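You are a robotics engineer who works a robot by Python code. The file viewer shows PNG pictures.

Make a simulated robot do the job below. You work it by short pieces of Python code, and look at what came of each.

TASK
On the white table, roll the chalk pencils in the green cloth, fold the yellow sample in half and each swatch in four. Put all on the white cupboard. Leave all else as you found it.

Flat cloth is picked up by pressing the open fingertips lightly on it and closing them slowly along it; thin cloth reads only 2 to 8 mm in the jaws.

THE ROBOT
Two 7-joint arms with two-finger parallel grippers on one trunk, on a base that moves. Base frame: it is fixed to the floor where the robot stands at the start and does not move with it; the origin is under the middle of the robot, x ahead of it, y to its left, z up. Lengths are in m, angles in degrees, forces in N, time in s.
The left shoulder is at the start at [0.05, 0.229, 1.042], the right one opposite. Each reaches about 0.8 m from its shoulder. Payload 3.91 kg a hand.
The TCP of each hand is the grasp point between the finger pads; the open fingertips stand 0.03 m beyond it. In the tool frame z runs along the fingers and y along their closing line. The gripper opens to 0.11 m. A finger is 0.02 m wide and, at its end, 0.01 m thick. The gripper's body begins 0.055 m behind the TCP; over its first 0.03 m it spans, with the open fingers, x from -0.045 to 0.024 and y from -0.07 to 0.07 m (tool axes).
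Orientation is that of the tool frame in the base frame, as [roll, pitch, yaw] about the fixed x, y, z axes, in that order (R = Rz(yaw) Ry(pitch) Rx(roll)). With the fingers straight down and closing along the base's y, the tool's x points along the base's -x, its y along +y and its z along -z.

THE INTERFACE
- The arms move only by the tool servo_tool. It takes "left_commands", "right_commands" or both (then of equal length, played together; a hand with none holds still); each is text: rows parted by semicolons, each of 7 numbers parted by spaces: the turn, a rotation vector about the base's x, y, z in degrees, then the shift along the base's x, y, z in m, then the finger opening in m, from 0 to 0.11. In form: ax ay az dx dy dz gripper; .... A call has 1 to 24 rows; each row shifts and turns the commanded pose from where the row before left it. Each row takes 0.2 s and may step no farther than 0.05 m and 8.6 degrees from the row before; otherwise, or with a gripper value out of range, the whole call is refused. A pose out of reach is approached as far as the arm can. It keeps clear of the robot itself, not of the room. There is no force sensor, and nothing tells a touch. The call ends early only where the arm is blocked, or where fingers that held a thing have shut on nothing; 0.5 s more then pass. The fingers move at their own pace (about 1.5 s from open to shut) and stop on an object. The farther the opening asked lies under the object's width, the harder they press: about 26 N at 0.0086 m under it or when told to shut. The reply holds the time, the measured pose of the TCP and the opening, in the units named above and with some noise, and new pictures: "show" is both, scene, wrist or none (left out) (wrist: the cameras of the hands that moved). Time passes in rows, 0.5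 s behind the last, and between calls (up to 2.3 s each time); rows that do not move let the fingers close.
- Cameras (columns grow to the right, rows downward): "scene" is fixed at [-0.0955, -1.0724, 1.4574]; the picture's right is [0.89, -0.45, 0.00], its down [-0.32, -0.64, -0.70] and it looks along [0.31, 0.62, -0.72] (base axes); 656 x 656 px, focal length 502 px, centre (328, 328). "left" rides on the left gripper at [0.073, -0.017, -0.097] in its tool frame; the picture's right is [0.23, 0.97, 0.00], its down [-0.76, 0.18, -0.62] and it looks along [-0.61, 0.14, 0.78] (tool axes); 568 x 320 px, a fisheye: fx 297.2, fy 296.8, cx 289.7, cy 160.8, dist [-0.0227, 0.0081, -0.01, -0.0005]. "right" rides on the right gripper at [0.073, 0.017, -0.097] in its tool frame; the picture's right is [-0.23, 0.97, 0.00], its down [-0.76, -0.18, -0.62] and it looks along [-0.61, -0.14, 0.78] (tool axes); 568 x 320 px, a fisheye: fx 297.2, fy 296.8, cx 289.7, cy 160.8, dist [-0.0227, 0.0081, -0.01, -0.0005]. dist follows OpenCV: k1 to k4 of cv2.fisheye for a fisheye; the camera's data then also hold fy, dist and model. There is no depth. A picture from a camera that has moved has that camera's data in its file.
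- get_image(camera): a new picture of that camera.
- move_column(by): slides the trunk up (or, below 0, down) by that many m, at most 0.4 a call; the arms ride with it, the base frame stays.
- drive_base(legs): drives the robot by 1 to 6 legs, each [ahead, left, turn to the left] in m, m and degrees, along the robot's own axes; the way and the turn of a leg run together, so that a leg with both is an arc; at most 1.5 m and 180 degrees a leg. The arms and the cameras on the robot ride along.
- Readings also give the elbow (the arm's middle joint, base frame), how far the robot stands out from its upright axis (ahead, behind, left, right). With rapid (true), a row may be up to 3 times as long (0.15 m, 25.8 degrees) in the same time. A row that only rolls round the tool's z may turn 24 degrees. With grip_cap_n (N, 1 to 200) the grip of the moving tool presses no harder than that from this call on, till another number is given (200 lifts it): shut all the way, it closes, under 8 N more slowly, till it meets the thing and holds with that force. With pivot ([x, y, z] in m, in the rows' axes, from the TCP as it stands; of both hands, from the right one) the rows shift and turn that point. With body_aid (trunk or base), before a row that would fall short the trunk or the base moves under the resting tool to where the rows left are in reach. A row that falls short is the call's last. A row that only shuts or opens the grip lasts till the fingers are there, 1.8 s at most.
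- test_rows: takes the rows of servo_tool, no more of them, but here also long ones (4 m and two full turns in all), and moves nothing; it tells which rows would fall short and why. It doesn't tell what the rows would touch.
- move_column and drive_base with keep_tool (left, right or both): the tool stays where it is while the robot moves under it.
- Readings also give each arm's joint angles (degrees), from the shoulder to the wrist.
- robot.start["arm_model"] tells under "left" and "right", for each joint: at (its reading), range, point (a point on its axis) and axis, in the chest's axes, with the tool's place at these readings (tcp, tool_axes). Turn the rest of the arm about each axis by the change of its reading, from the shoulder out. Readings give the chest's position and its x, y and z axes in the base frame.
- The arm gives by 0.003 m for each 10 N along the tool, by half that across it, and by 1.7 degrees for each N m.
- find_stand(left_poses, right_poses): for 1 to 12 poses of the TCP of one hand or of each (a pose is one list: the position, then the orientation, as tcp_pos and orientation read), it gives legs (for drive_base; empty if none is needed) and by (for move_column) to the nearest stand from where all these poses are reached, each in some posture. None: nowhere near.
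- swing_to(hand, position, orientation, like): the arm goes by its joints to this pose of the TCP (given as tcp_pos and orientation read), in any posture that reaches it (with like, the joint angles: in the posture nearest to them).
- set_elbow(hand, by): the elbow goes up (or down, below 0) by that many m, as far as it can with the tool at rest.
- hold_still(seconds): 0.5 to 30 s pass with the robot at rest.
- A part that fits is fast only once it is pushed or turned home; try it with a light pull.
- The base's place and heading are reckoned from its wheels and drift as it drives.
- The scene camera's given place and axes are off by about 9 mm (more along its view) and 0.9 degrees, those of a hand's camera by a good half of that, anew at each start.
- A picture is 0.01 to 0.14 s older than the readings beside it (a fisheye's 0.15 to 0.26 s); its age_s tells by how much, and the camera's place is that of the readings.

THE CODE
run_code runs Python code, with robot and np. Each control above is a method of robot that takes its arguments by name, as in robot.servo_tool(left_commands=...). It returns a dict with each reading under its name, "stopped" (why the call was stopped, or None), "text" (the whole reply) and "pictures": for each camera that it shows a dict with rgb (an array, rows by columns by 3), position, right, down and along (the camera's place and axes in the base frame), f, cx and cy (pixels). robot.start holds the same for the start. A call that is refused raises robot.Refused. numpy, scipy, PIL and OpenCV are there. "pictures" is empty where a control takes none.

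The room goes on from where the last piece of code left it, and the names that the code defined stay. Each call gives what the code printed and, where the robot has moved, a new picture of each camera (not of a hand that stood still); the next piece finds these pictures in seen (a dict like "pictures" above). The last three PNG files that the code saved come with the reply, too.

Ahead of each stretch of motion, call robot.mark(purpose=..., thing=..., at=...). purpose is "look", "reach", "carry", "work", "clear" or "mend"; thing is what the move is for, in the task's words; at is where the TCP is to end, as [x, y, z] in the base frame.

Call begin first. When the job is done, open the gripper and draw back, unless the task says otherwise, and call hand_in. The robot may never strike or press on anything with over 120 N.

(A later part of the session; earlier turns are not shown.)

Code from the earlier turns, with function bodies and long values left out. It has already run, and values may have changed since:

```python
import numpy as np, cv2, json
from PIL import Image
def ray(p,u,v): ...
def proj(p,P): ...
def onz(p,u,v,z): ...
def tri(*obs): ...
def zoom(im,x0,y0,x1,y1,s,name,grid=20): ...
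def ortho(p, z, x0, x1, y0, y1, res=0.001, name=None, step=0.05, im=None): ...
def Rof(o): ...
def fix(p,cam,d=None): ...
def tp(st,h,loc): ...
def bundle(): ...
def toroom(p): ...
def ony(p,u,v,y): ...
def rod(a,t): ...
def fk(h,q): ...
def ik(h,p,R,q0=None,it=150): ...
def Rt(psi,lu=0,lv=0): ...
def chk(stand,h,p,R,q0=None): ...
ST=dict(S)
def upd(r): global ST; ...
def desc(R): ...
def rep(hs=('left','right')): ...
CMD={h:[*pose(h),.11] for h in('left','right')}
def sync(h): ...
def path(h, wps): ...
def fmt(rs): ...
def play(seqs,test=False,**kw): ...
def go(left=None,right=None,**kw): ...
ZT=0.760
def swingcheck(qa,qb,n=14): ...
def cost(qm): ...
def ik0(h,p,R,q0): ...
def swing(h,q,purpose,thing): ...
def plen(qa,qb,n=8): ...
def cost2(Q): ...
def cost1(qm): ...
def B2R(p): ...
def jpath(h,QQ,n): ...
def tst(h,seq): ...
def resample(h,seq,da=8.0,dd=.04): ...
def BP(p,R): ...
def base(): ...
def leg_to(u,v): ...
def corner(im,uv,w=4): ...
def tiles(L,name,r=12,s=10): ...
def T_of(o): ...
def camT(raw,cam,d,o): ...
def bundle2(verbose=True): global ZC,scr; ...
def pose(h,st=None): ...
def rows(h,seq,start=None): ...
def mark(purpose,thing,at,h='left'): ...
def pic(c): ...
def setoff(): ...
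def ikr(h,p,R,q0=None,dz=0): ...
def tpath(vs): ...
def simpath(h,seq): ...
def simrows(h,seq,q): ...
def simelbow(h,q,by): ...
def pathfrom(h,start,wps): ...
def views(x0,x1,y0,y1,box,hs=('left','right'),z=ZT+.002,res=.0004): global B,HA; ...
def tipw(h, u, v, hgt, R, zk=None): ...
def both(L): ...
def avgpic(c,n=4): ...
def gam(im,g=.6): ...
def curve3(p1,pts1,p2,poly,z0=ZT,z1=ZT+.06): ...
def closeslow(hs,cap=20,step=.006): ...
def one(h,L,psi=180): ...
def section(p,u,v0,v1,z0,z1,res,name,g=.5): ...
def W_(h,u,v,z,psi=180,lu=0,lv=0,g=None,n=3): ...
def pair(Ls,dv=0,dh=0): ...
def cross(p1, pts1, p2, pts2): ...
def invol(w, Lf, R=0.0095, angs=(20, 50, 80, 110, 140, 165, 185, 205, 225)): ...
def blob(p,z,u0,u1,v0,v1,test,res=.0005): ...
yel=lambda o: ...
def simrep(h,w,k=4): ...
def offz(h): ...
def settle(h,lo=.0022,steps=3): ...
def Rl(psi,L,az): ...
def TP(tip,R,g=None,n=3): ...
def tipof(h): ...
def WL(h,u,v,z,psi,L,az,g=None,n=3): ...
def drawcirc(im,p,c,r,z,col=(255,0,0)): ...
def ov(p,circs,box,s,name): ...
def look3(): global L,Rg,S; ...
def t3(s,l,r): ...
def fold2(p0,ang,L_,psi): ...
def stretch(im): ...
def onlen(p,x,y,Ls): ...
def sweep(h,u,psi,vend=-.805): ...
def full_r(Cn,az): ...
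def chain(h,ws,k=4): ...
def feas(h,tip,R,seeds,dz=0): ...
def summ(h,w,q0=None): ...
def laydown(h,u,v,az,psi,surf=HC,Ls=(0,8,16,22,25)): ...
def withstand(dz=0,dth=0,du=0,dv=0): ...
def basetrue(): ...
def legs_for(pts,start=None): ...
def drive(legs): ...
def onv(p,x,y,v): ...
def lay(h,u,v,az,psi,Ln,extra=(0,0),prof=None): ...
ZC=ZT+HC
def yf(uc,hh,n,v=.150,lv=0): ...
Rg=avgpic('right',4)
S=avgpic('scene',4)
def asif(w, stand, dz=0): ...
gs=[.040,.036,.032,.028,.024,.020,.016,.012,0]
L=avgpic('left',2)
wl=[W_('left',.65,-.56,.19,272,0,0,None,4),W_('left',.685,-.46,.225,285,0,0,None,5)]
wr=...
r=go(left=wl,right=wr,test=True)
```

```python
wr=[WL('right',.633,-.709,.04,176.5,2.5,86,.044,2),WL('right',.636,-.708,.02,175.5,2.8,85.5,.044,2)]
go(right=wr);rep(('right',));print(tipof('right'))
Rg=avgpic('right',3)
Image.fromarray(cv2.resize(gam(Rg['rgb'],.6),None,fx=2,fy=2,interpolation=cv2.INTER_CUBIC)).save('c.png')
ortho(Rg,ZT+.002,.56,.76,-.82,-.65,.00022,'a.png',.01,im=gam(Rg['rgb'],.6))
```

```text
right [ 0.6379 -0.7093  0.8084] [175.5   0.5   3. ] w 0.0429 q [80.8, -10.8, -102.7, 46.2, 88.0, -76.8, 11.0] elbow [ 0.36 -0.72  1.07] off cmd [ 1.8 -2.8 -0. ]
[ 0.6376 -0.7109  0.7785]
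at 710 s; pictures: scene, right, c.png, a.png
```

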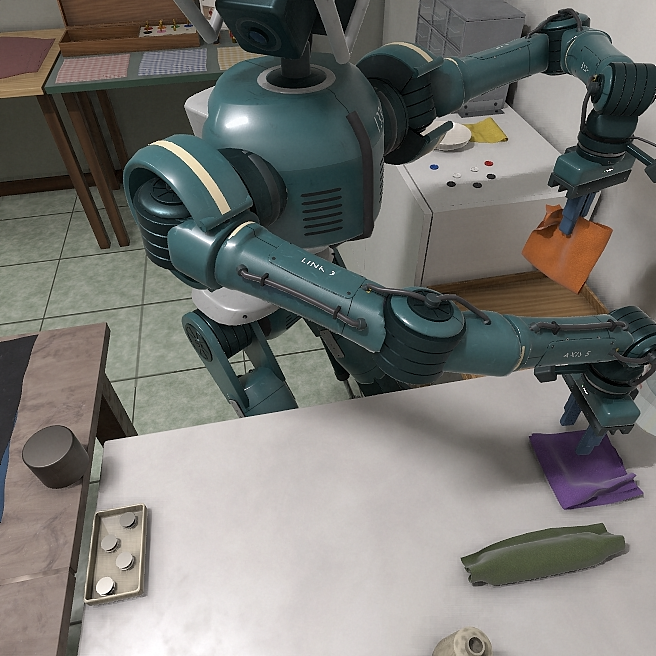

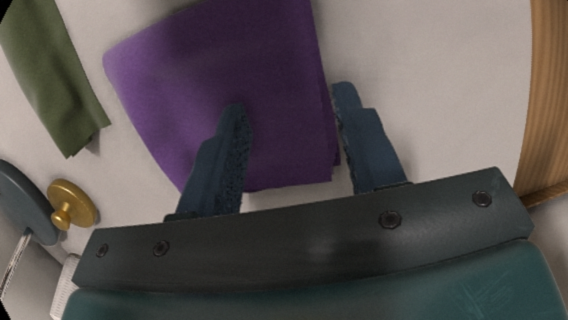

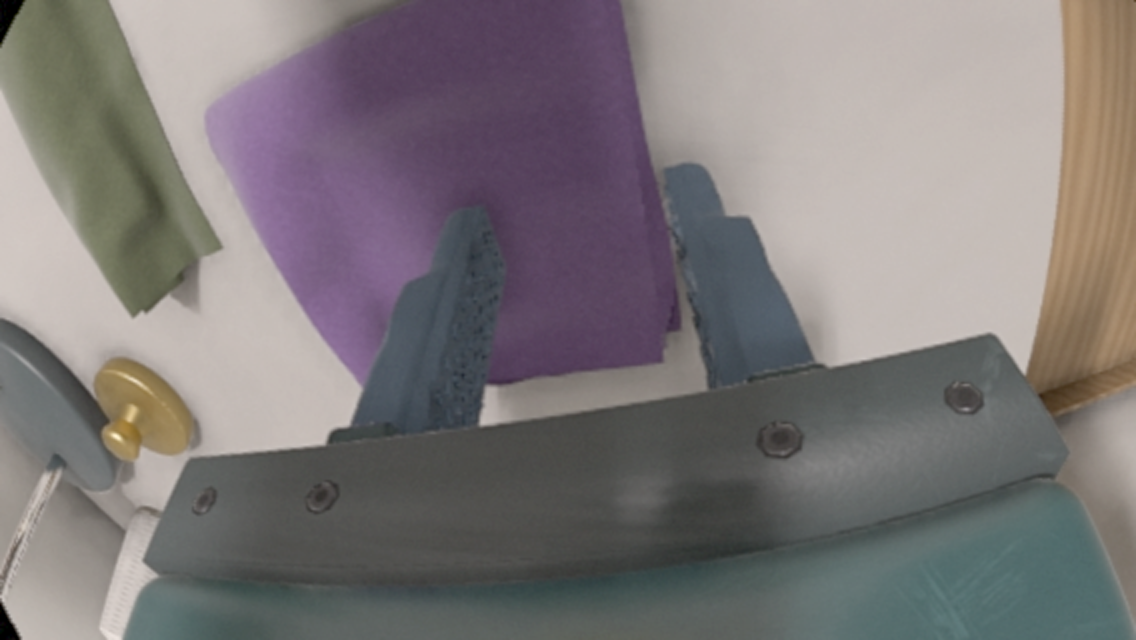

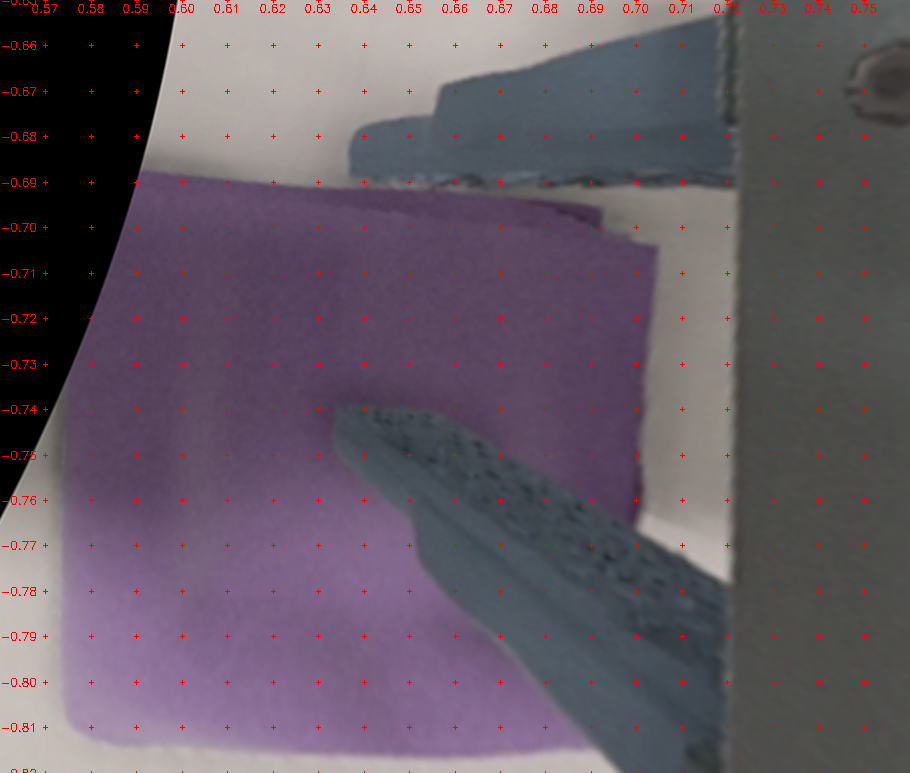

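```python
wr=[WL('right',.636,-.707,.009,175.5,2.8,85.5,.044,2),WL('right',.636,-.707,.002,175.5,2.8,85.5,.044,2)]
go(right=wr);rep(('right',));print(tipof('right'))
Rg=avgpic('right',3)
Image.fromarray(cv2.resize(gam(Rg['rgb'],.6)[0:240,120:460],None,fx=3,fy=3,interpolation=cv2.INTER_CUBIC)).save('c.png')
```

```text
right [ 0.6374 -0.7076  0.7908] [175.6   0.5   3. ] w 0.0429 q [79.6, -11.8, -105.3, 44.3, 89.2, -74.5, 10.3] elbow [ 0.36 -0.72  1.06] off cmd [ 1.3 -2.1  0.4]
[ 0.6371 -0.7092  0.7609]
at 711 s; pictures: scene, right, c.png
```

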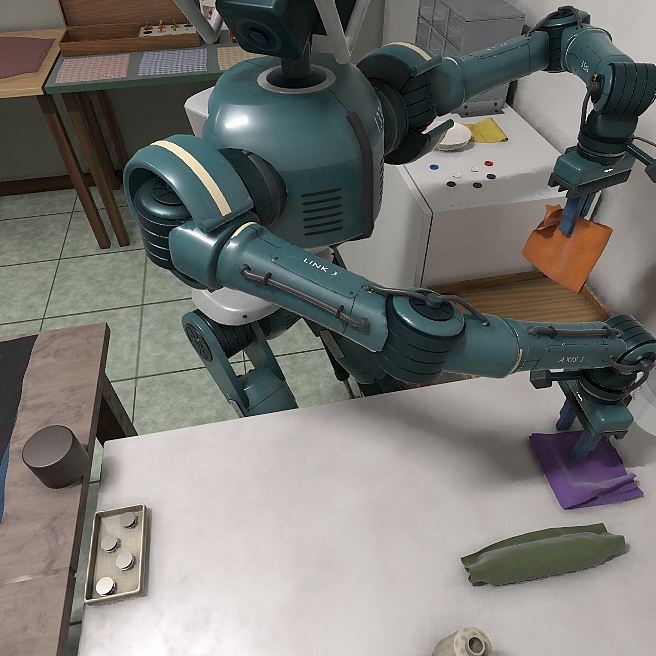

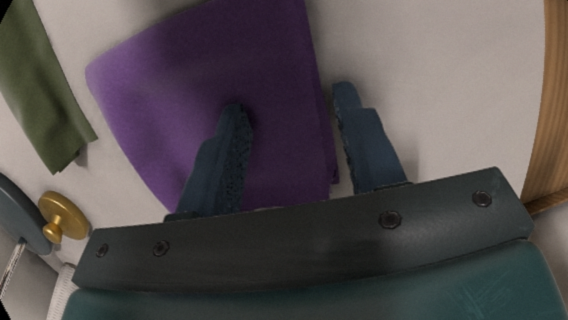

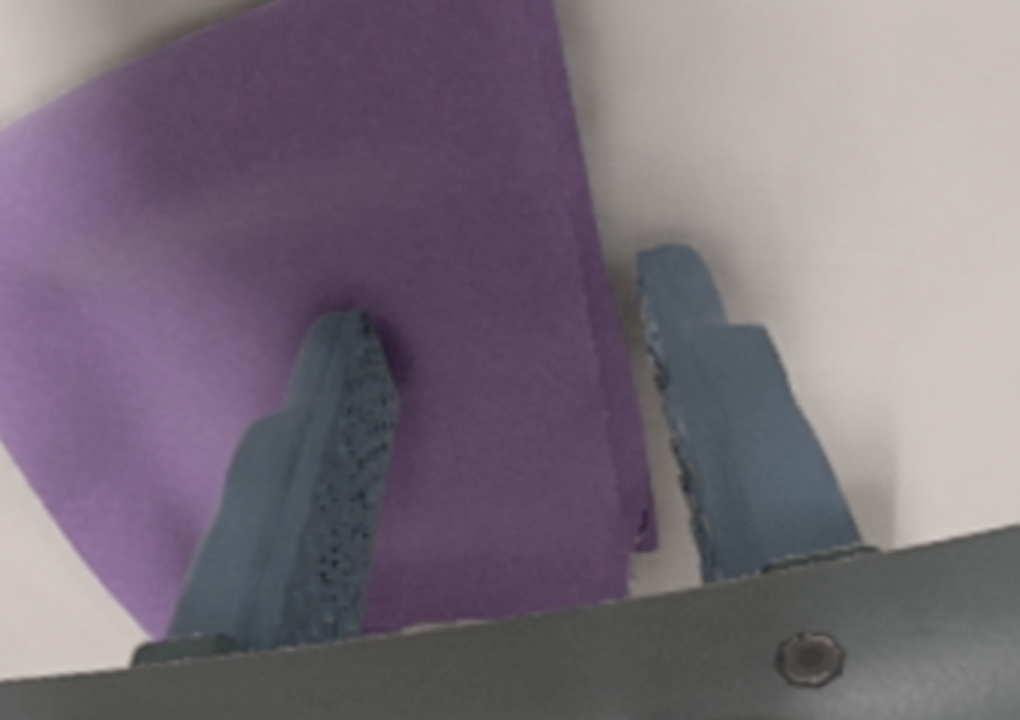

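```python
go(right=[WL('right',.636,-.7075,-.0002,175.5,2.8,85.5,.044,1)]);rep(('right',));print(tipof('right'))
```

```text
right [ 0.6374 -0.7077  0.7907] [175.7   0.5   2.8] w 0.0429 q [79.5, -11.8, -105.1, 44.1, 89.3, -74.4, 10.0] elbow [ 0.36 -0.72  1.06] off cmd [ 1.3 -1.7  2.5]
[ 0.6372 -0.7092  0.7608]
at 712 s; pictures: scene
```

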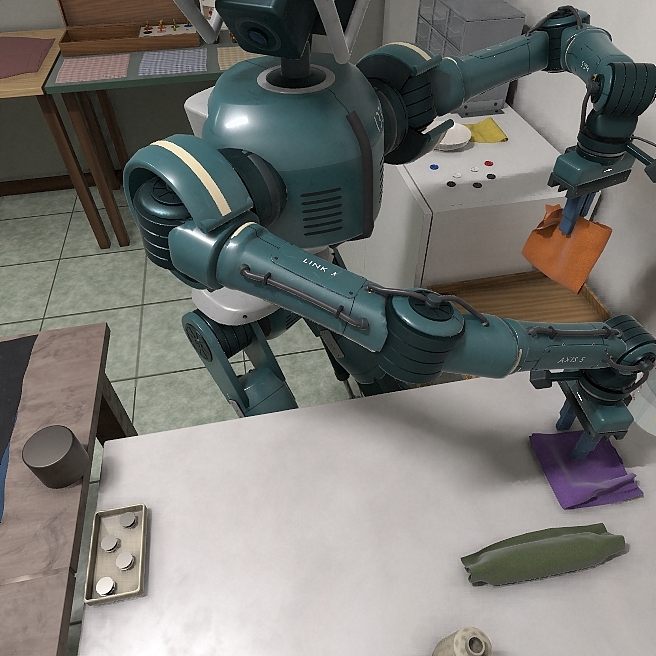

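```python
p=CMD['right'][0]+np.array([0,0,.0004])
r=play({'right':[(p,CMD['right'][1],g) for g in gs]},grip_cap_n=20)
rep(('right',))
Rg=avgpic('right',3)
Image.fromarray(cv2.resize(gam(Rg['rgb'],.55)[0:240,100:440],None,fx=3,fy=3,interpolation=cv2.INTER_CUBIC)).save('c.png')
S=avgpic('scene',3);zoom(gam(S['rgb'],.8),510,400,656,530,7,'b.png',10)
```

```text
right [ 0.638  -0.7079  0.7908] [175.8   0.1   3.3] w 0.0027 q [79.6, -11.6, -105.1, 44.8, 88.6, -74.2, 10.6] elbow [ 0.36 -0.72  1.06] off cmd [ 1.9 -1.8  2.2]
at 715 s; pictures: scene, right, c.png, b.png
```

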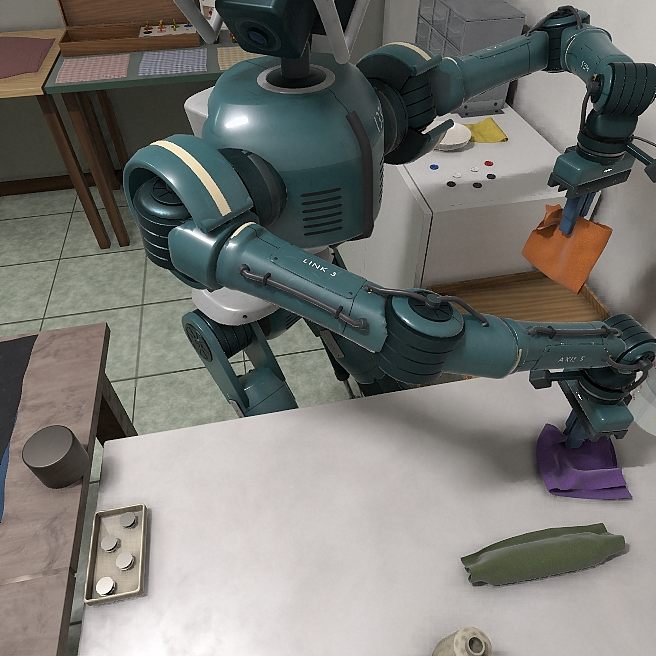

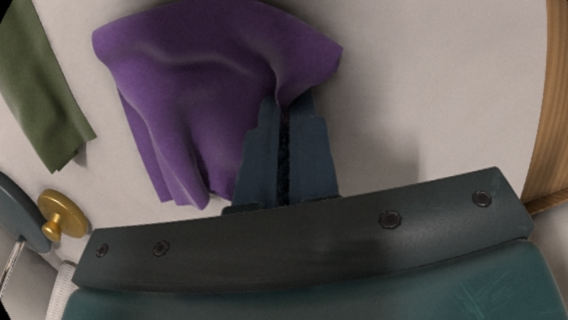

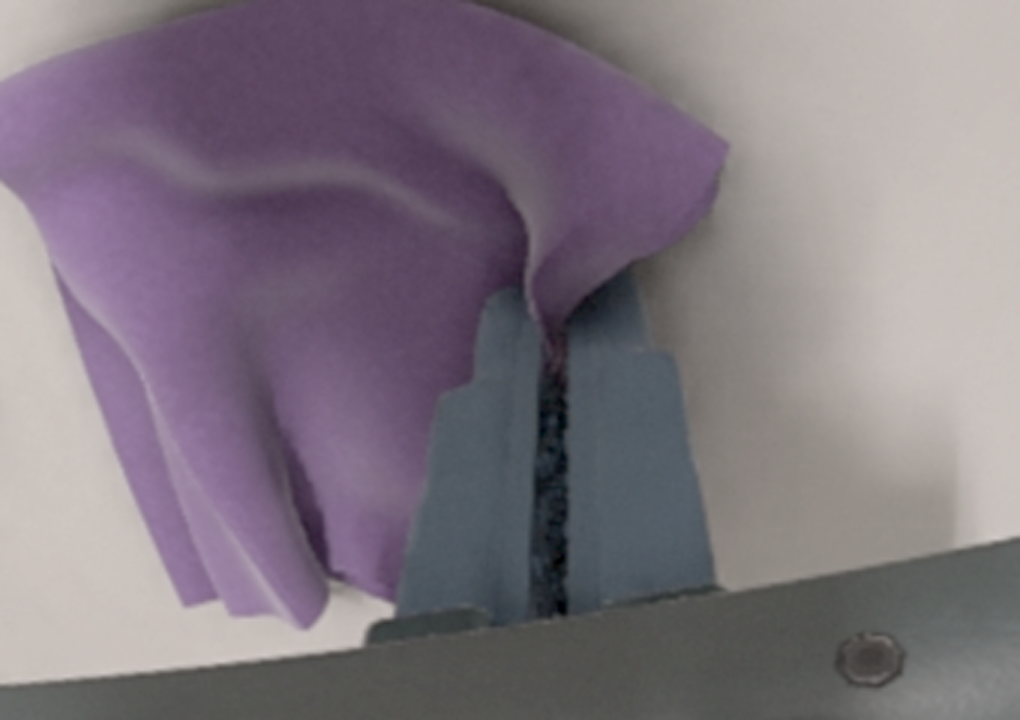

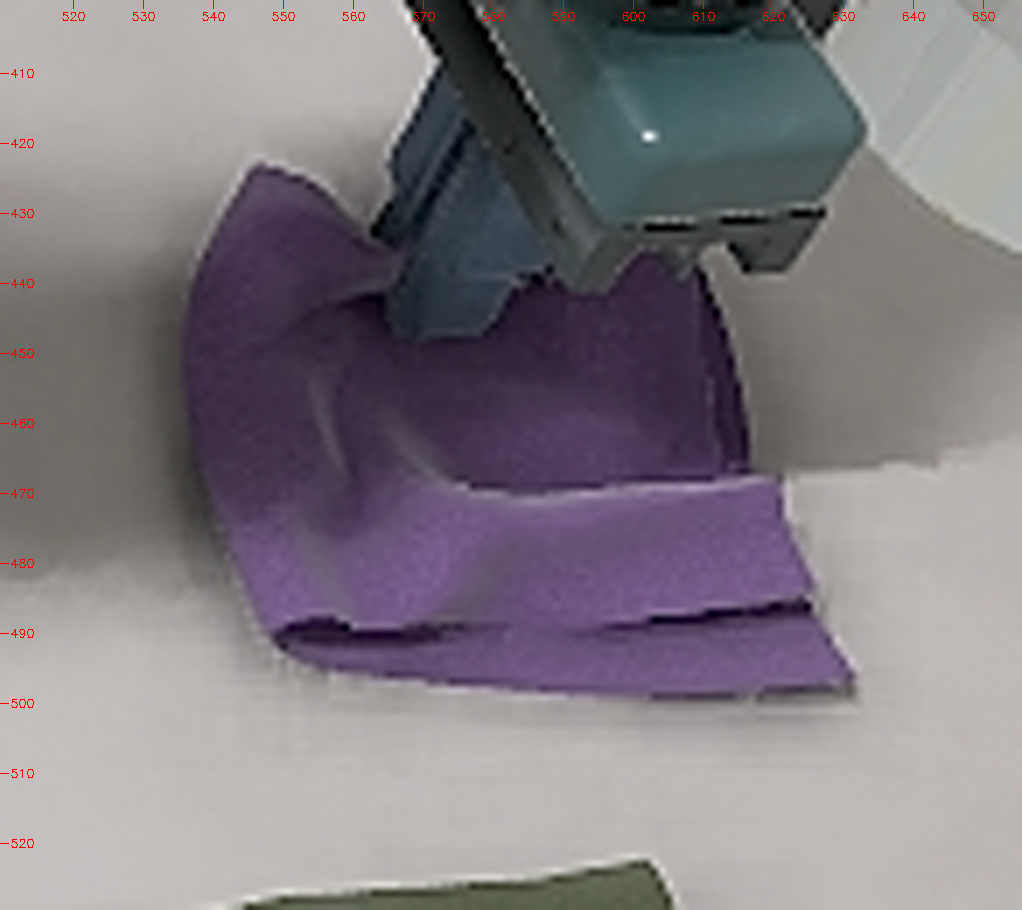

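```python
mark('carry','purple swatch',[.635,-.72,.83],'right')
go(right=[WL('right',.636,-.7095,.018,175.5,2.5,85.5,None,2),WL('right',.635,-.717,.038,175.5,2,85.5,None,2)])
rep(('right',))
Rg=avgpic('right',3)
Image.fromarray(cv2.resize(gam(Rg['rgb'],.55)[0:240,100:440],None,fx=3,fy=3,interpolation=cv2.INTER_CUBIC)).save('c.png')
S=avgpic('scene',3);zoom(gam(S['rgb'],.8),510,400,656,530,7,'b.png',10)
```

```text
right [ 0.6363 -0.7183  0.8264] [175.7   0.5   2.3] w 0.0027 q [82.9, -9.3, -102.1, 47.3, 90.0, -77.9, 9.8] elbow [ 0.35 -0.73  1.08] off cmd [ 1.3 -2.3 -0.1]
at 717 s; pictures: scene, right, c.png, b.png
```

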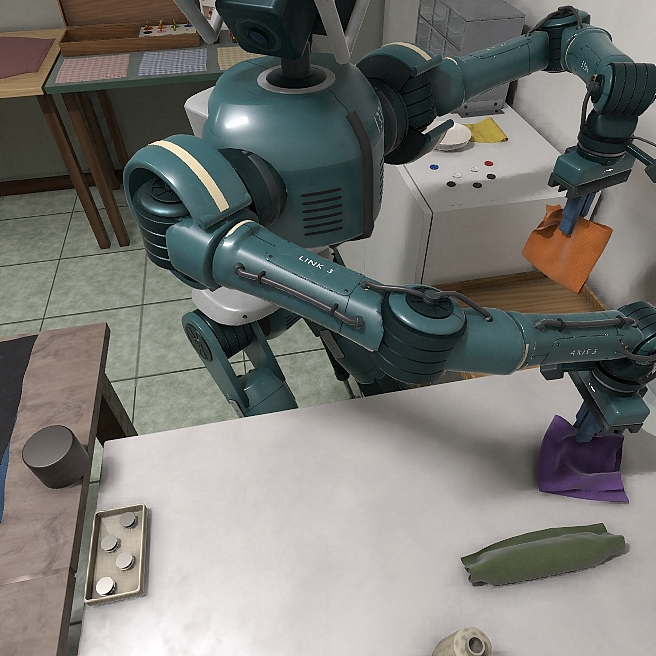

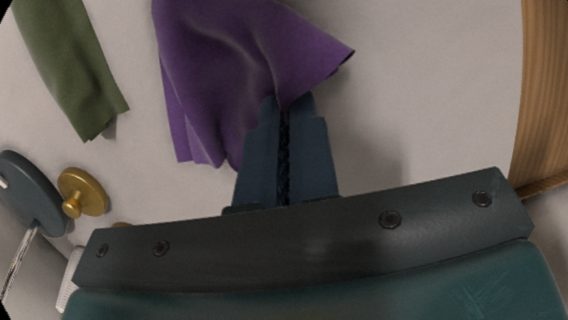

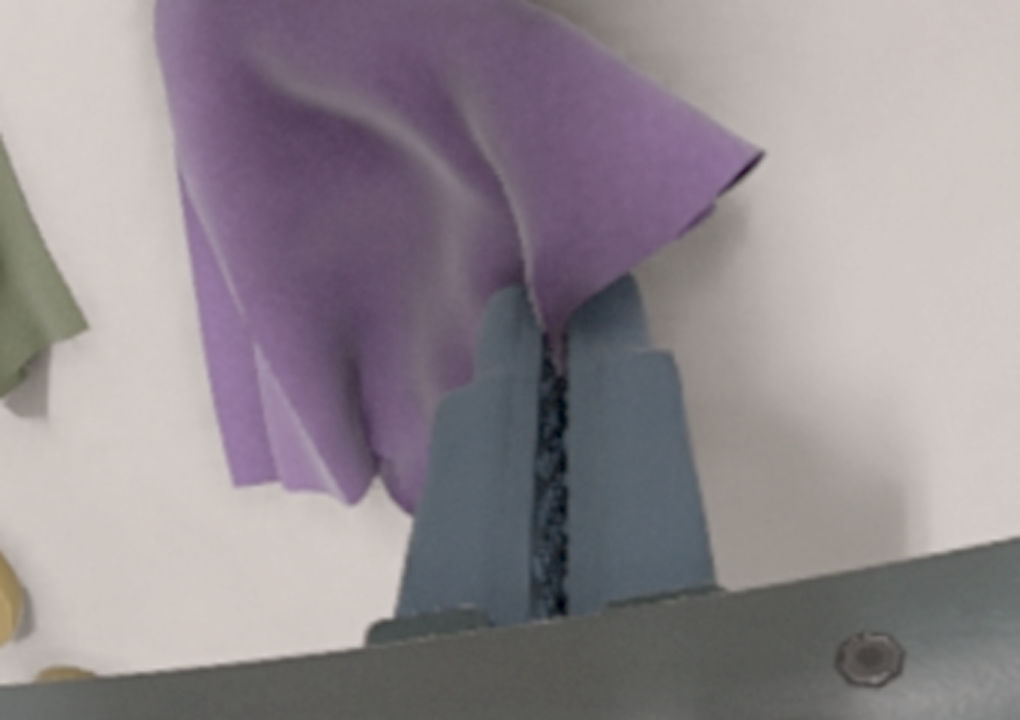

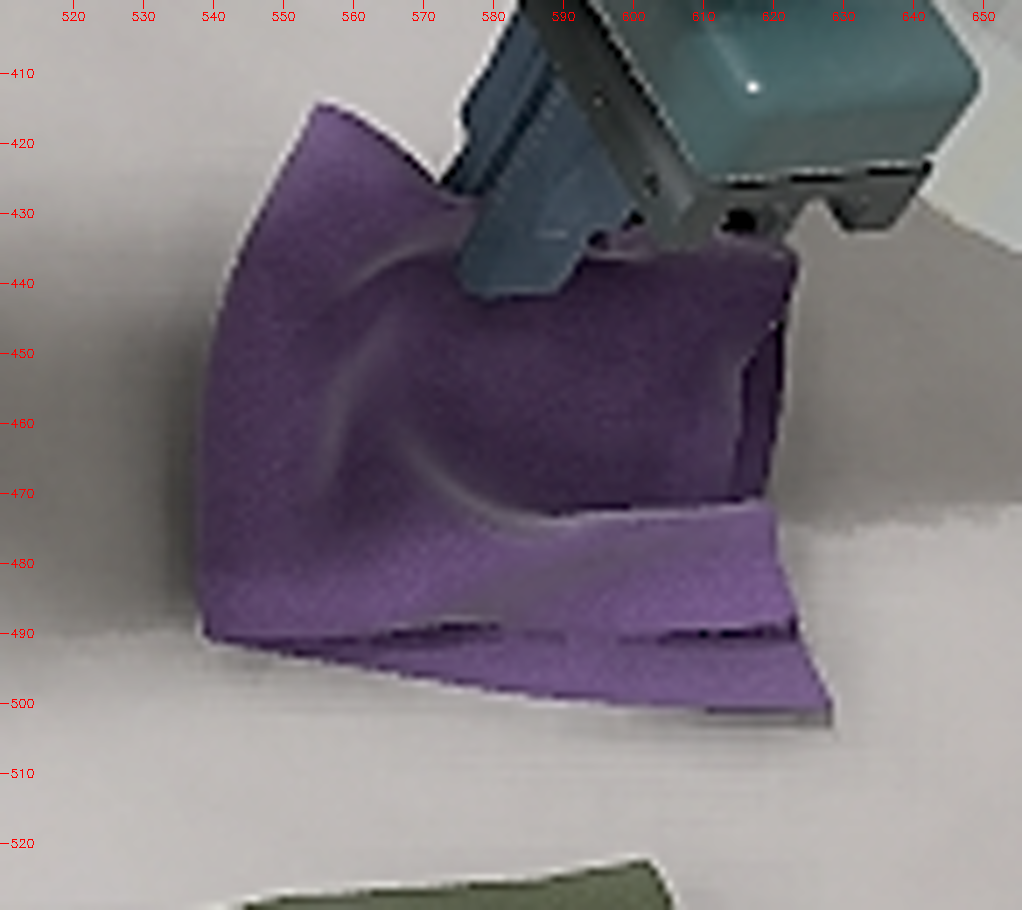

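```python
w=[WL('right',.628,-.735,.075,176,1,85.5,None,3),WL('right',.585,-.735,.15,180,0,85.5,None,5)]
summ('right',w)
go(right=w)
rep()
look3()
Image.fromarray(np.vstack([cv2.resize(gam(p['rgb'],.6),None,fx=2,fy=2,interpolation=cv2.INTER_CUBIC) for p in(L,Rg)])).save('c.png')
zoom(gam(S['rgb'],.7),510,360,656,510,7,'b.png',10)
```

```text
err 0.0 margins [ 76.  15.  45.  47.  68.  29. 160.] elbow zmin 1.09 last [ 94.   6. -96.  69.  96. -86.  11.] [ 0.29 -0.77  1.15]
left [ 0.6865 -0.4588  1.0194] [-74.9  -0.4  -0.3] w 0.0027 q [113.6, 67.6, -99.1, 123.9, -75.8, 96.0, 33.4] elbow [ 0.77 -0.18  1.17] off cmd [1.5 1.2 2.2]
right [ 0.586  -0.7376  0.9383] [-179.9    0.3    0.2] w 0.0027 q [94.7, 5.3, -96.7, 68.4, 96.6, -86.3, 10.5] elbow [ 0.3  -0.79  1.14] off cmd [ 1.  -2.6 -0.2]
at 719 s; pictures: scene, right, c.png, b.png
```

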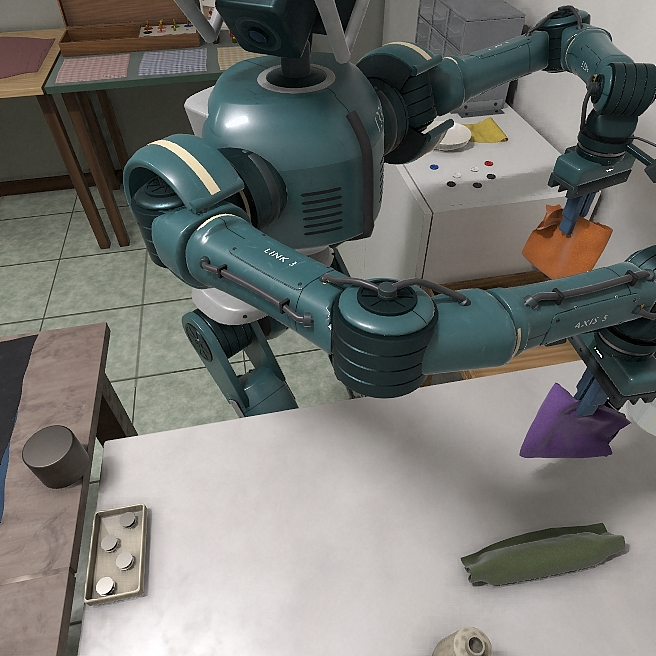

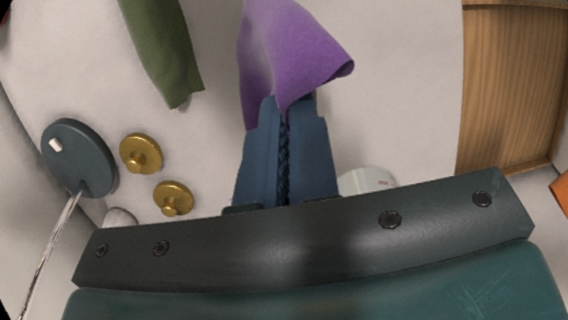

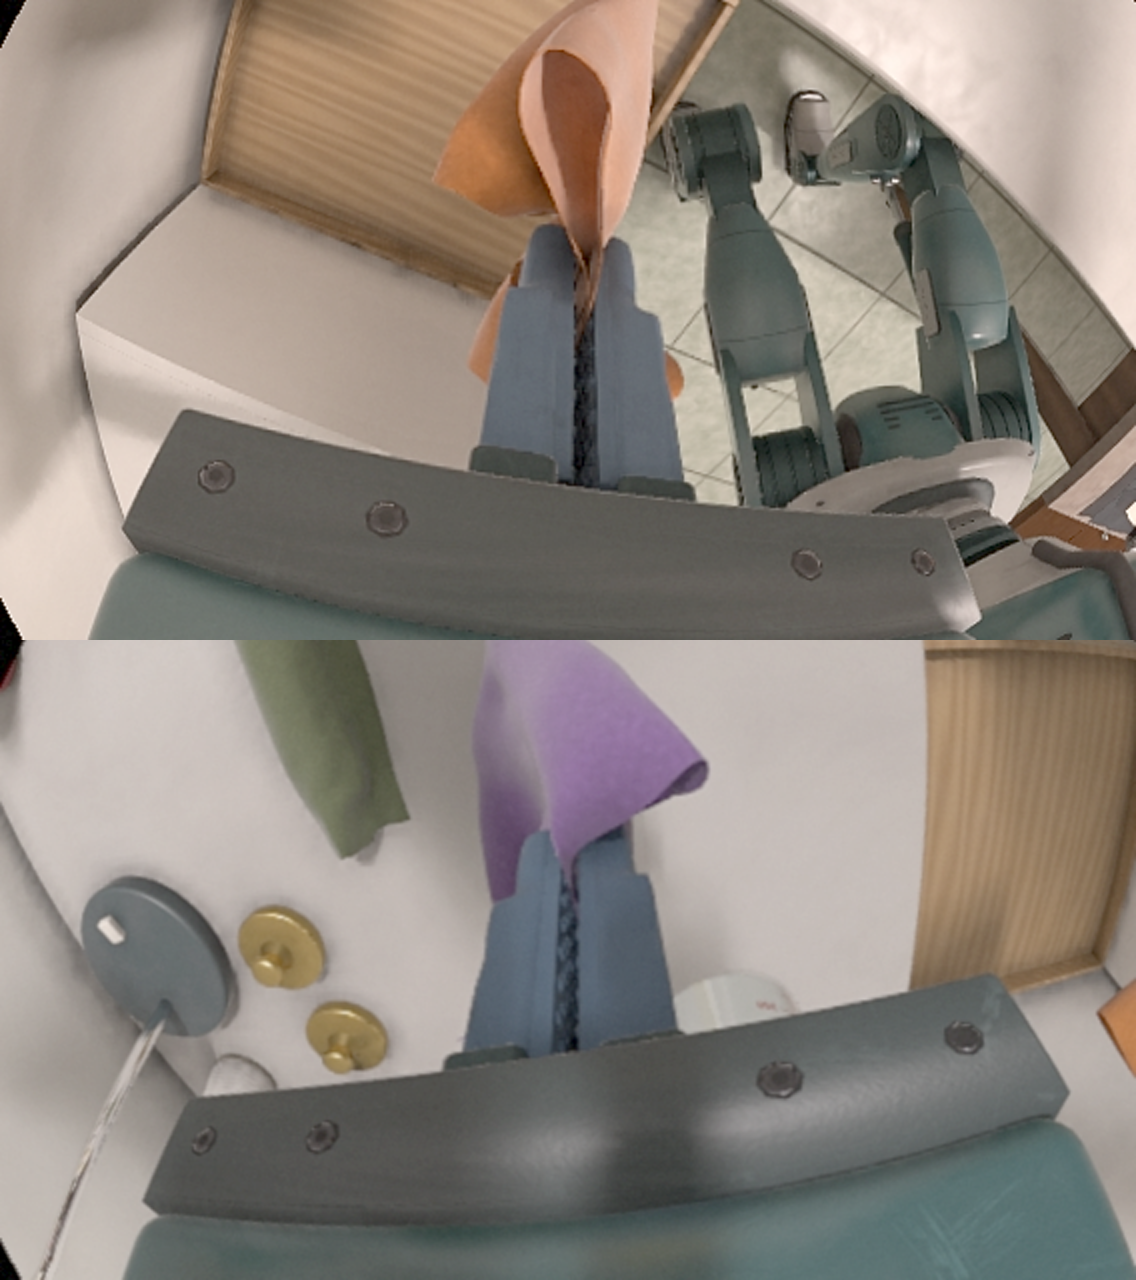

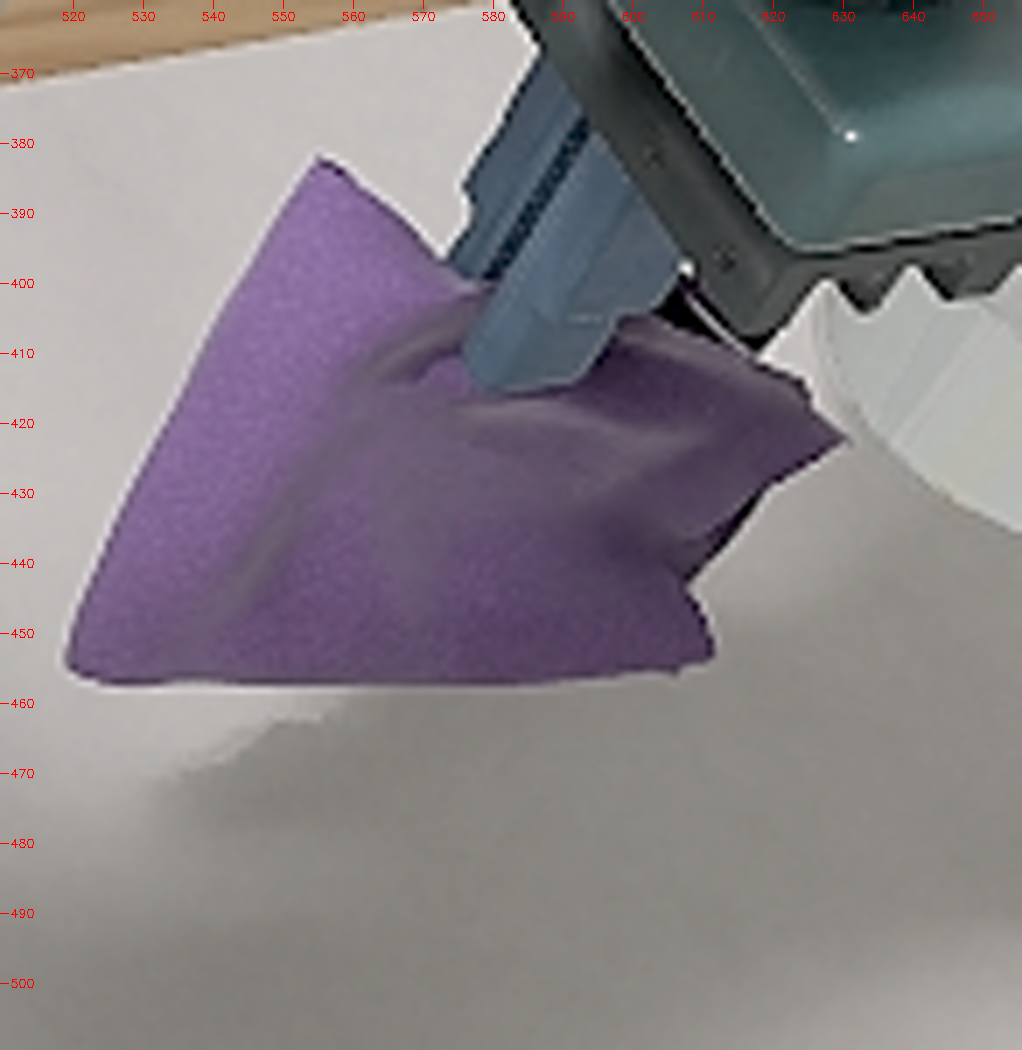

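```python
def onplane(p,x,y,P0,n):
    o,d=ray(p,x,y);return o+d*((np.array(P0)-o)@n)/(d@n)
tr=tipof('right');tl=tipof('left');print(tr,tl)
print('tip px',proj(S,tr),proj(S,tl))
Rr=pose('right')[1];Rlf=pose('left')[1]
for dy in(0,-.01):
  print([np.round(Rr.T@(onplane(S,x,y,tr+Rr[:,1]*dy,Rr[:,1])-tr),3) for x,y in[(519,455),(565,457),(611,454),(555,382),(630,422)]])
for dy in(0,.01):
  print([np.round(Rlf.T@(onplane(S,x,y,tl+Rlf[:,1]*dy,Rlf[:,1])-tl),3) for x,y in[(521,252),(581,293),(612,229)]])
C2=(.185,.47,0)
for name,w in [('L az90 psi360',[W_('left',.635,.63,.225,350,0,0,None,8)]+lay('left',.645,.69,90,361,.095,(-3,0))),
               ('L az270 psi180',[W_('left',.635,.65,.225,200,0,0,None,20)]+lay('left',.645,.62,270,181,.095,(-3,0)))]:
    print(name);summ('left',asif(w,C2))
for name,w in [('R az180 psi270',[W_('right',.66,.32,.225,270,0,0,None,12)]+lay('right',.615,.32,180,271,.095)),
               ('R az90 psi180',[W_('right',.645,.32,.225,190,0,0,None,12)]+lay('right',.645,.355,90,181,.095)),
               ('R az270 psi360',[W_('right',.645,.32,.225,350,0,0,None,22)]+lay('right',.645,.285,270,361,.095,(-3,0)))]:
    print(name);summ('right',asif(w,C2))
```

```text
[ 0.5858 -0.7377  0.9083] [ 0.6867 -0.4586  0.9894]
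tip px [[582.6869 402.0111]] [[565.9962 224.2627]]
[array([ 0.057, -0.   ,  0.12 ]), array([-0.031,  0.   ,  0.157]), array([-0.12 ,  0.   ,  0.178]), array([ 0.061, -0.   , -0.059]), array([-0.108, -0.   ,  0.081])]
[array([ 0.068, -0.01 ,  0.099]), array([-0.017, -0.01 ,  0.135]), array([-0.104, -0.01 ,  0.155]), array([ 0.071, -0.01 , -0.075]), array([-0.092, -0.01 ,  0.061])]
[array([-0.068, -0.   ,  0.104]), array([0.075, 0.   , 0.091]), array([ 0.076,  0.   , -0.039])]
[array([-0.06 ,  0.01 ,  0.095]), array([0.081, 0.01 , 0.082]), array([ 0.081,  0.01 , -0.046])]
L az90 psi360
  err 0.0 margins [ 57.  63.  46.  21.  88.  20. 116.] elbow zmin 1.12 last [  90.   62. -101.  103.  -74.   61.   36.] [ 0.77 -0.21  1.12]
L az270 psi180
  err 0.0 margins [57. 45. 40. 20. 67. 14. 55.] elbow zmin 1.14 last [  94.   22. -107.   96.  -97.   98. -105.] [ 0.72 -0.41  1.14]
R az180 psi270
  err 0.0 margins [ 68.  29.  42.  16.  64.  21. 141.] elbow zmin 1.12 last [  91.   46. -105.  128.   56.  -76.   -3.] [ 0.08 -0.83  1.12]
R az90 psi180
  err 0.0 margins [ 63.  29.  37.  44.  62.  16. 100.] elbow zmin 1.15 last [  96.   15. -110.   89.   89.  -96.   72.] [ 0.24 -0.8   1.15]
R az270 psi360
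  err 0.0 margins [70. 29. 51. 38. 64. 19. 33.] elbow zmin 1.09 last [  78.   58.  -86.  104.   99.  -66. -139.] [ 0.02 -0.82  1.09]
at 719 s; pictures: none, as the robot has not moved
```

```python
wl=asif([W_('left',.635,.61,.24,359,0,0,None,10)],C2)
wr=asif([W_('right',.635,.32,.24,268,0,0,None,10)],C2)
print(wl[0][0],wr[0][0]);summ('left',wl);summ('right',wr)
r=go(left=wl,right=wr,test=True)
if 'every row' in r['text']:
    mark('carry','orange swatch and purple swatch',[.645,.68,.89],'left')
    go(left=wl,right=wr)
    rep()
    if min(ST['left_gripper_width'],ST['right_gripper_width'])>.002:
        r=drive(legs_for([(.12,0.0,0),C2]))
        rep()
        look3()
        Image.fromarray(np.vstack([cv2.resize(gam(p['rgb'],.8),None,fx=2,fy=2,interpolation=cv2.INTER_CUBIC) for p in(L,Rg)])).save('c.png')
        ortho(L,ZC,.50,.95,.35,.85,.0006,'a.png',.02);ortho(Rg,ZC,.50,.95,.1,.7,.0006,'b.png',.02)
```

```text
[ 0.6398 -0.6113  1.0322] [ 0.4117 -0.7905  1.0285]
  err 0.0 margins [ 57.  60.  48.  20.  88.  20. 110.] elbow zmin 1.18 last [111.  37. -99. 101. -73.  90.  62.] [ 0.75 -0.33  1.21]
  err 0.0 margins [ 66.  30.  51.  43.  62.  19. 147.] elbow zmin 1.15 last [104.  39. -91. 101. 102. -96. -25.] [ 0.12 -0.83  1.18]
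every row is in reach
left [ 0.6421 -0.6099  1.0346] [-52.6  -0.4  -0.4] w 0.0027 q [110.1, 36.9, -97.7, 100.3, -73.6, 92.2, 61.9] elbow [ 0.76 -0.34  1.21] off cmd [2.3 1.5 2.4]
right [ 0.4125 -0.7928  1.0285] [-143.4   -0.1    0.2] w 0.0027 q [103.7, 38.9, -90.7, 100.9, 101.9, -95.7, -26.1] elbow [ 0.12 -0.84  1.18] off cmd [ 0.8 -2.3  0. ]
None (np.float64(0.17279365728564938), np.float64(0.49215265116889384), np.float64(0.4609503253243826)) [0.55, 0.3, 0.46, 0.47]
left [0.6202 0.6418 1.0344] [ 0.1  0.1 -0.6] w 0.0027 q [110.1, 36.9, -97.7, 100.3, -73.7, 92.1, 61.9] elbow [0.47 0.88 1.21] off cmd [0.3 2.7 2.4]
right [0.6307 0.3462 1.0278] [-90.7  -0.2   0. ] w 0.0027 q [103.7, 38.8, -90.7, 100.8, 101.8, -95.6, -26.0] elbow [0.49 0.08 1.18] off cmd [ 2.3 -0.7  0. ]
at 729 s; pictures: scene, right, left, c.png, a.png, b.png
```

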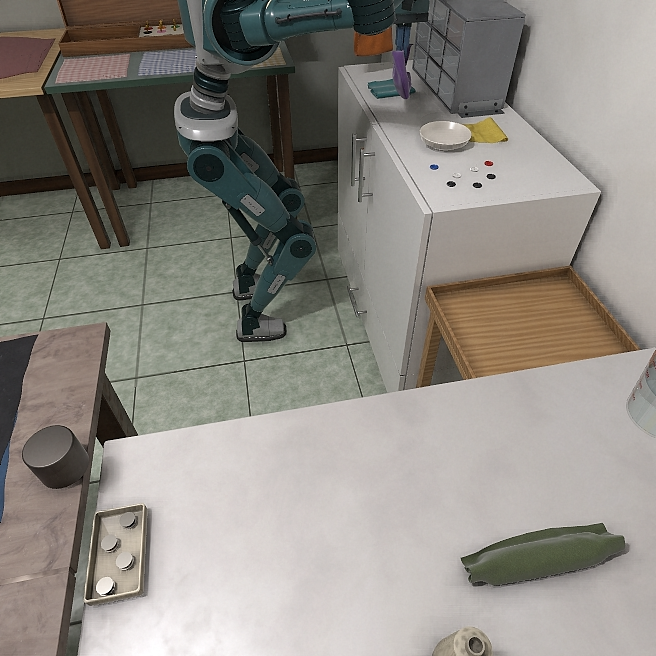

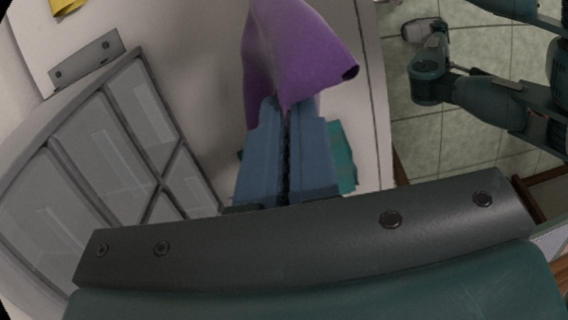

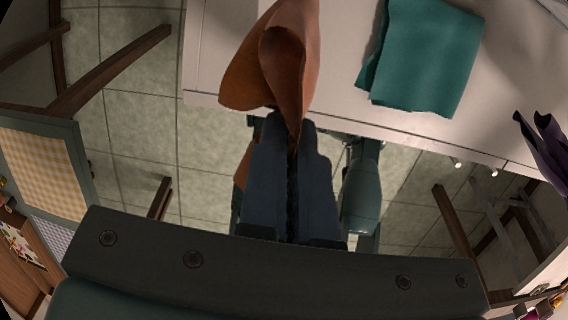

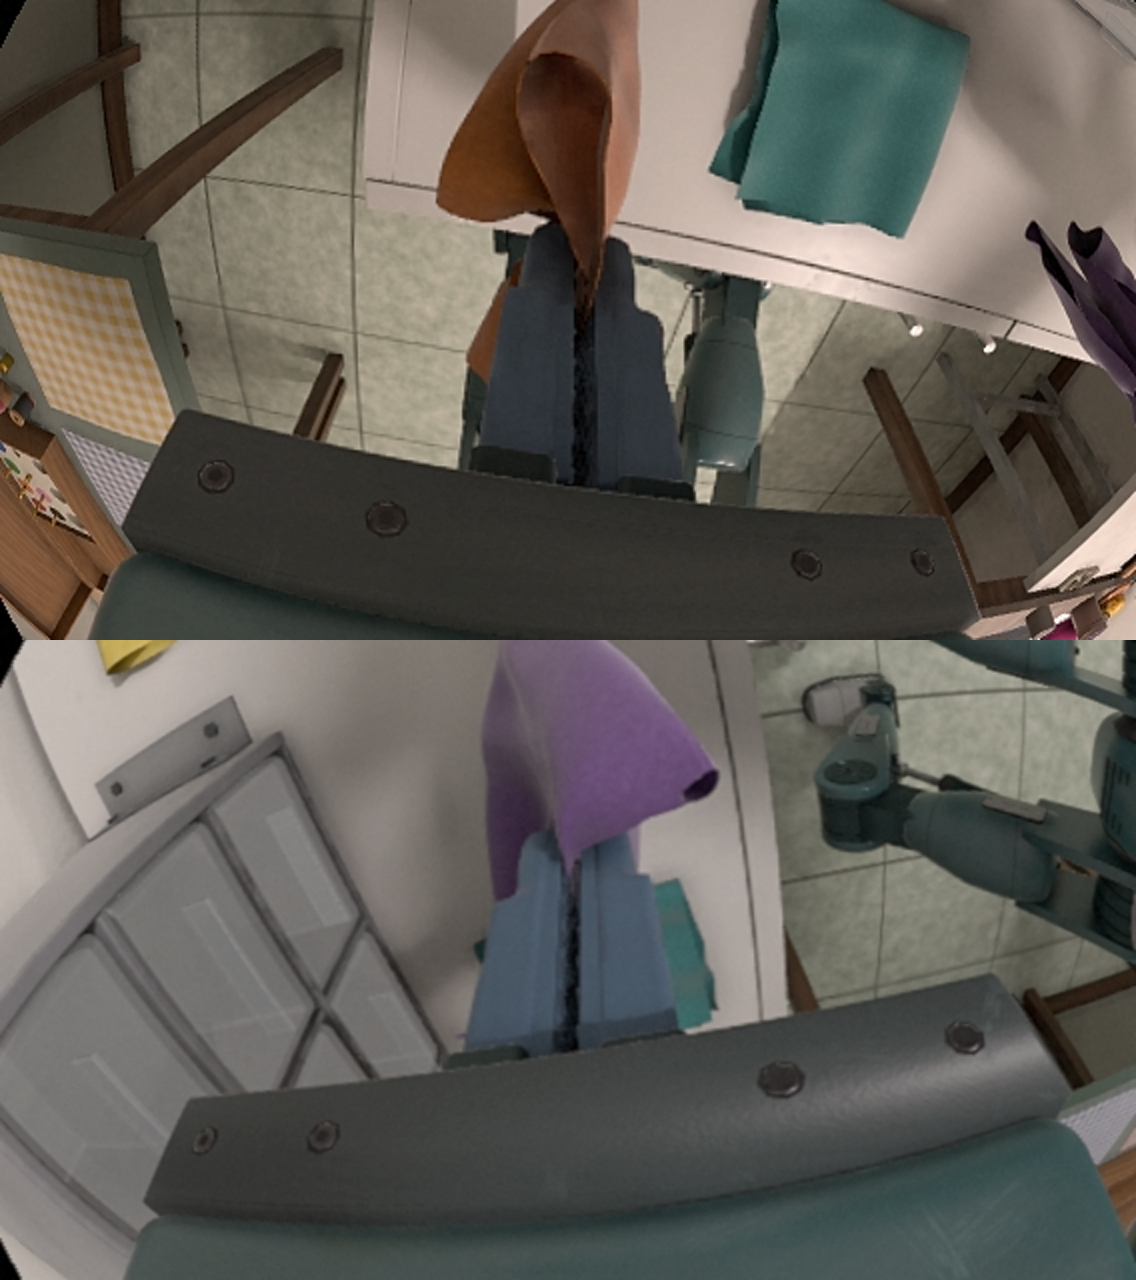

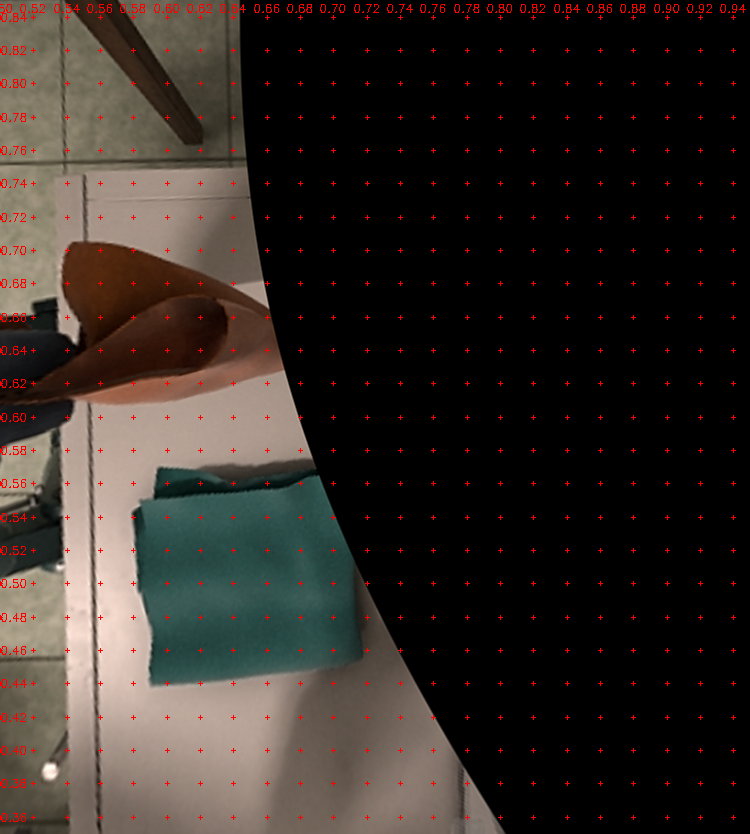

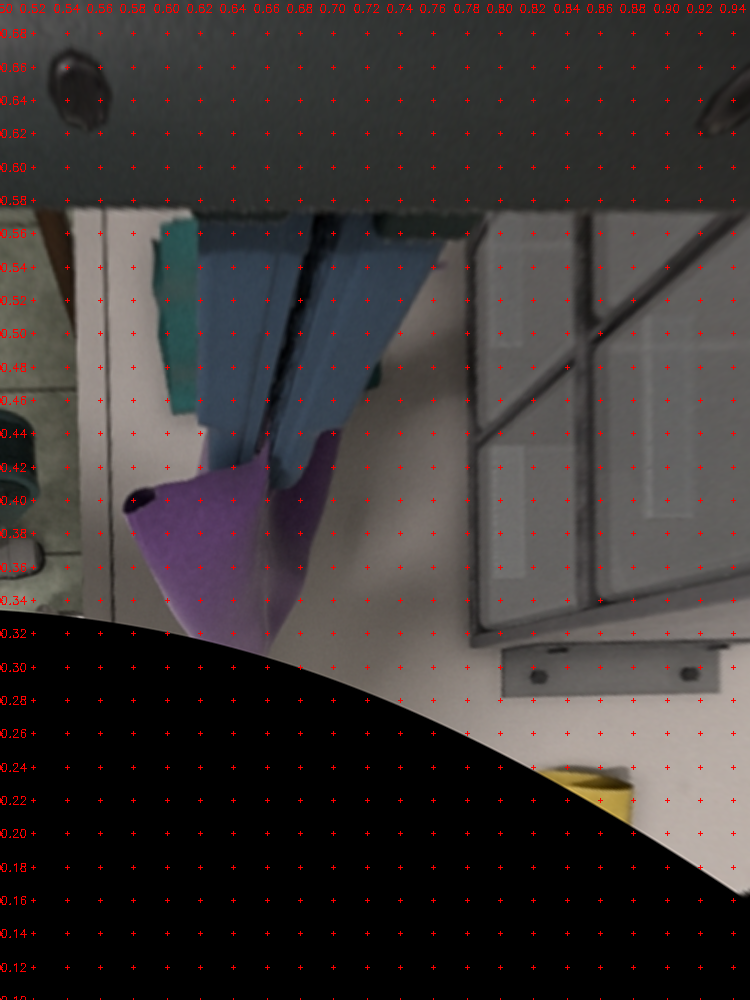

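```python
PR=[(.076,.118,14,5),(.062,.088,19,2),(.040,.066,22,2),(.018,.042,24,2),(.005,.024,25,2)]
wl=lay('left',.643,.687,90,361.5,.088,(-3,0),prof=PR)
wr=lay('right',.628,.337,180,271,.088,prof=PR)
summ('left',wl);summ('right',wr)
r=go(left=wl,right=wr,test=True)
if 'every row' in r['text']:
    mark('carry','orange swatch and purple swatch',[.643,.70,.89],'left')
    go(left=wl,right=wr)
    rep()
    look3()
    Image.fromarray(np.vstack([cv2.resize(gam(p['rgb'],.65),None,fx=2,fy=2,interpolation=cv2.INTER_CUBIC) for p in(L,Rg)])).save('c.png')
    ortho(L,ZC+.006,.53,.78,.52,.78,.0004,'a.png',.02,im=gam(L['rgb'],.7))
    zoom(gam(S['rgb'],.8),330,30,490,150,7,'b.png',10)
```

```text
err 0.0 margins [ 61.  61.  50.  41.  88.  26. 110.] elbow zmin 1.12 last [ 89.  56. -97. 101. -75.  63.  41.] [0.41 0.97 1.12]
  err 0.0 margins [ 66.  61.  44.  20.  65.  21. 140.] elbow zmin 1.13 last [  92.   47. -103.  124.   59.  -76.   -8.] [0.46 0.05 1.13]
every row is in reach
left [0.642  0.6968 0.9072] [ 1.7 -3.2 24.2] w 0.0027 q [88.4, 55.9, -95.7, 101.1, -75.8, 64.6, 41.6] elbow [0.42 0.96 1.12] off cmd [0.5 2.1 3.3]
right [0.6237 0.3367 0.9007] [-88.5 -25.1  -0. ] w 0.0027 q [91.0, 47.4, -101.7, 123.0, 59.4, -75.7, -9.4] elbow [0.46 0.04 1.12] off cmd [ 3.4 -0.3  0.5]
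at 733 s; pictures: scene, right, left, c.png, a.png, b.png
```

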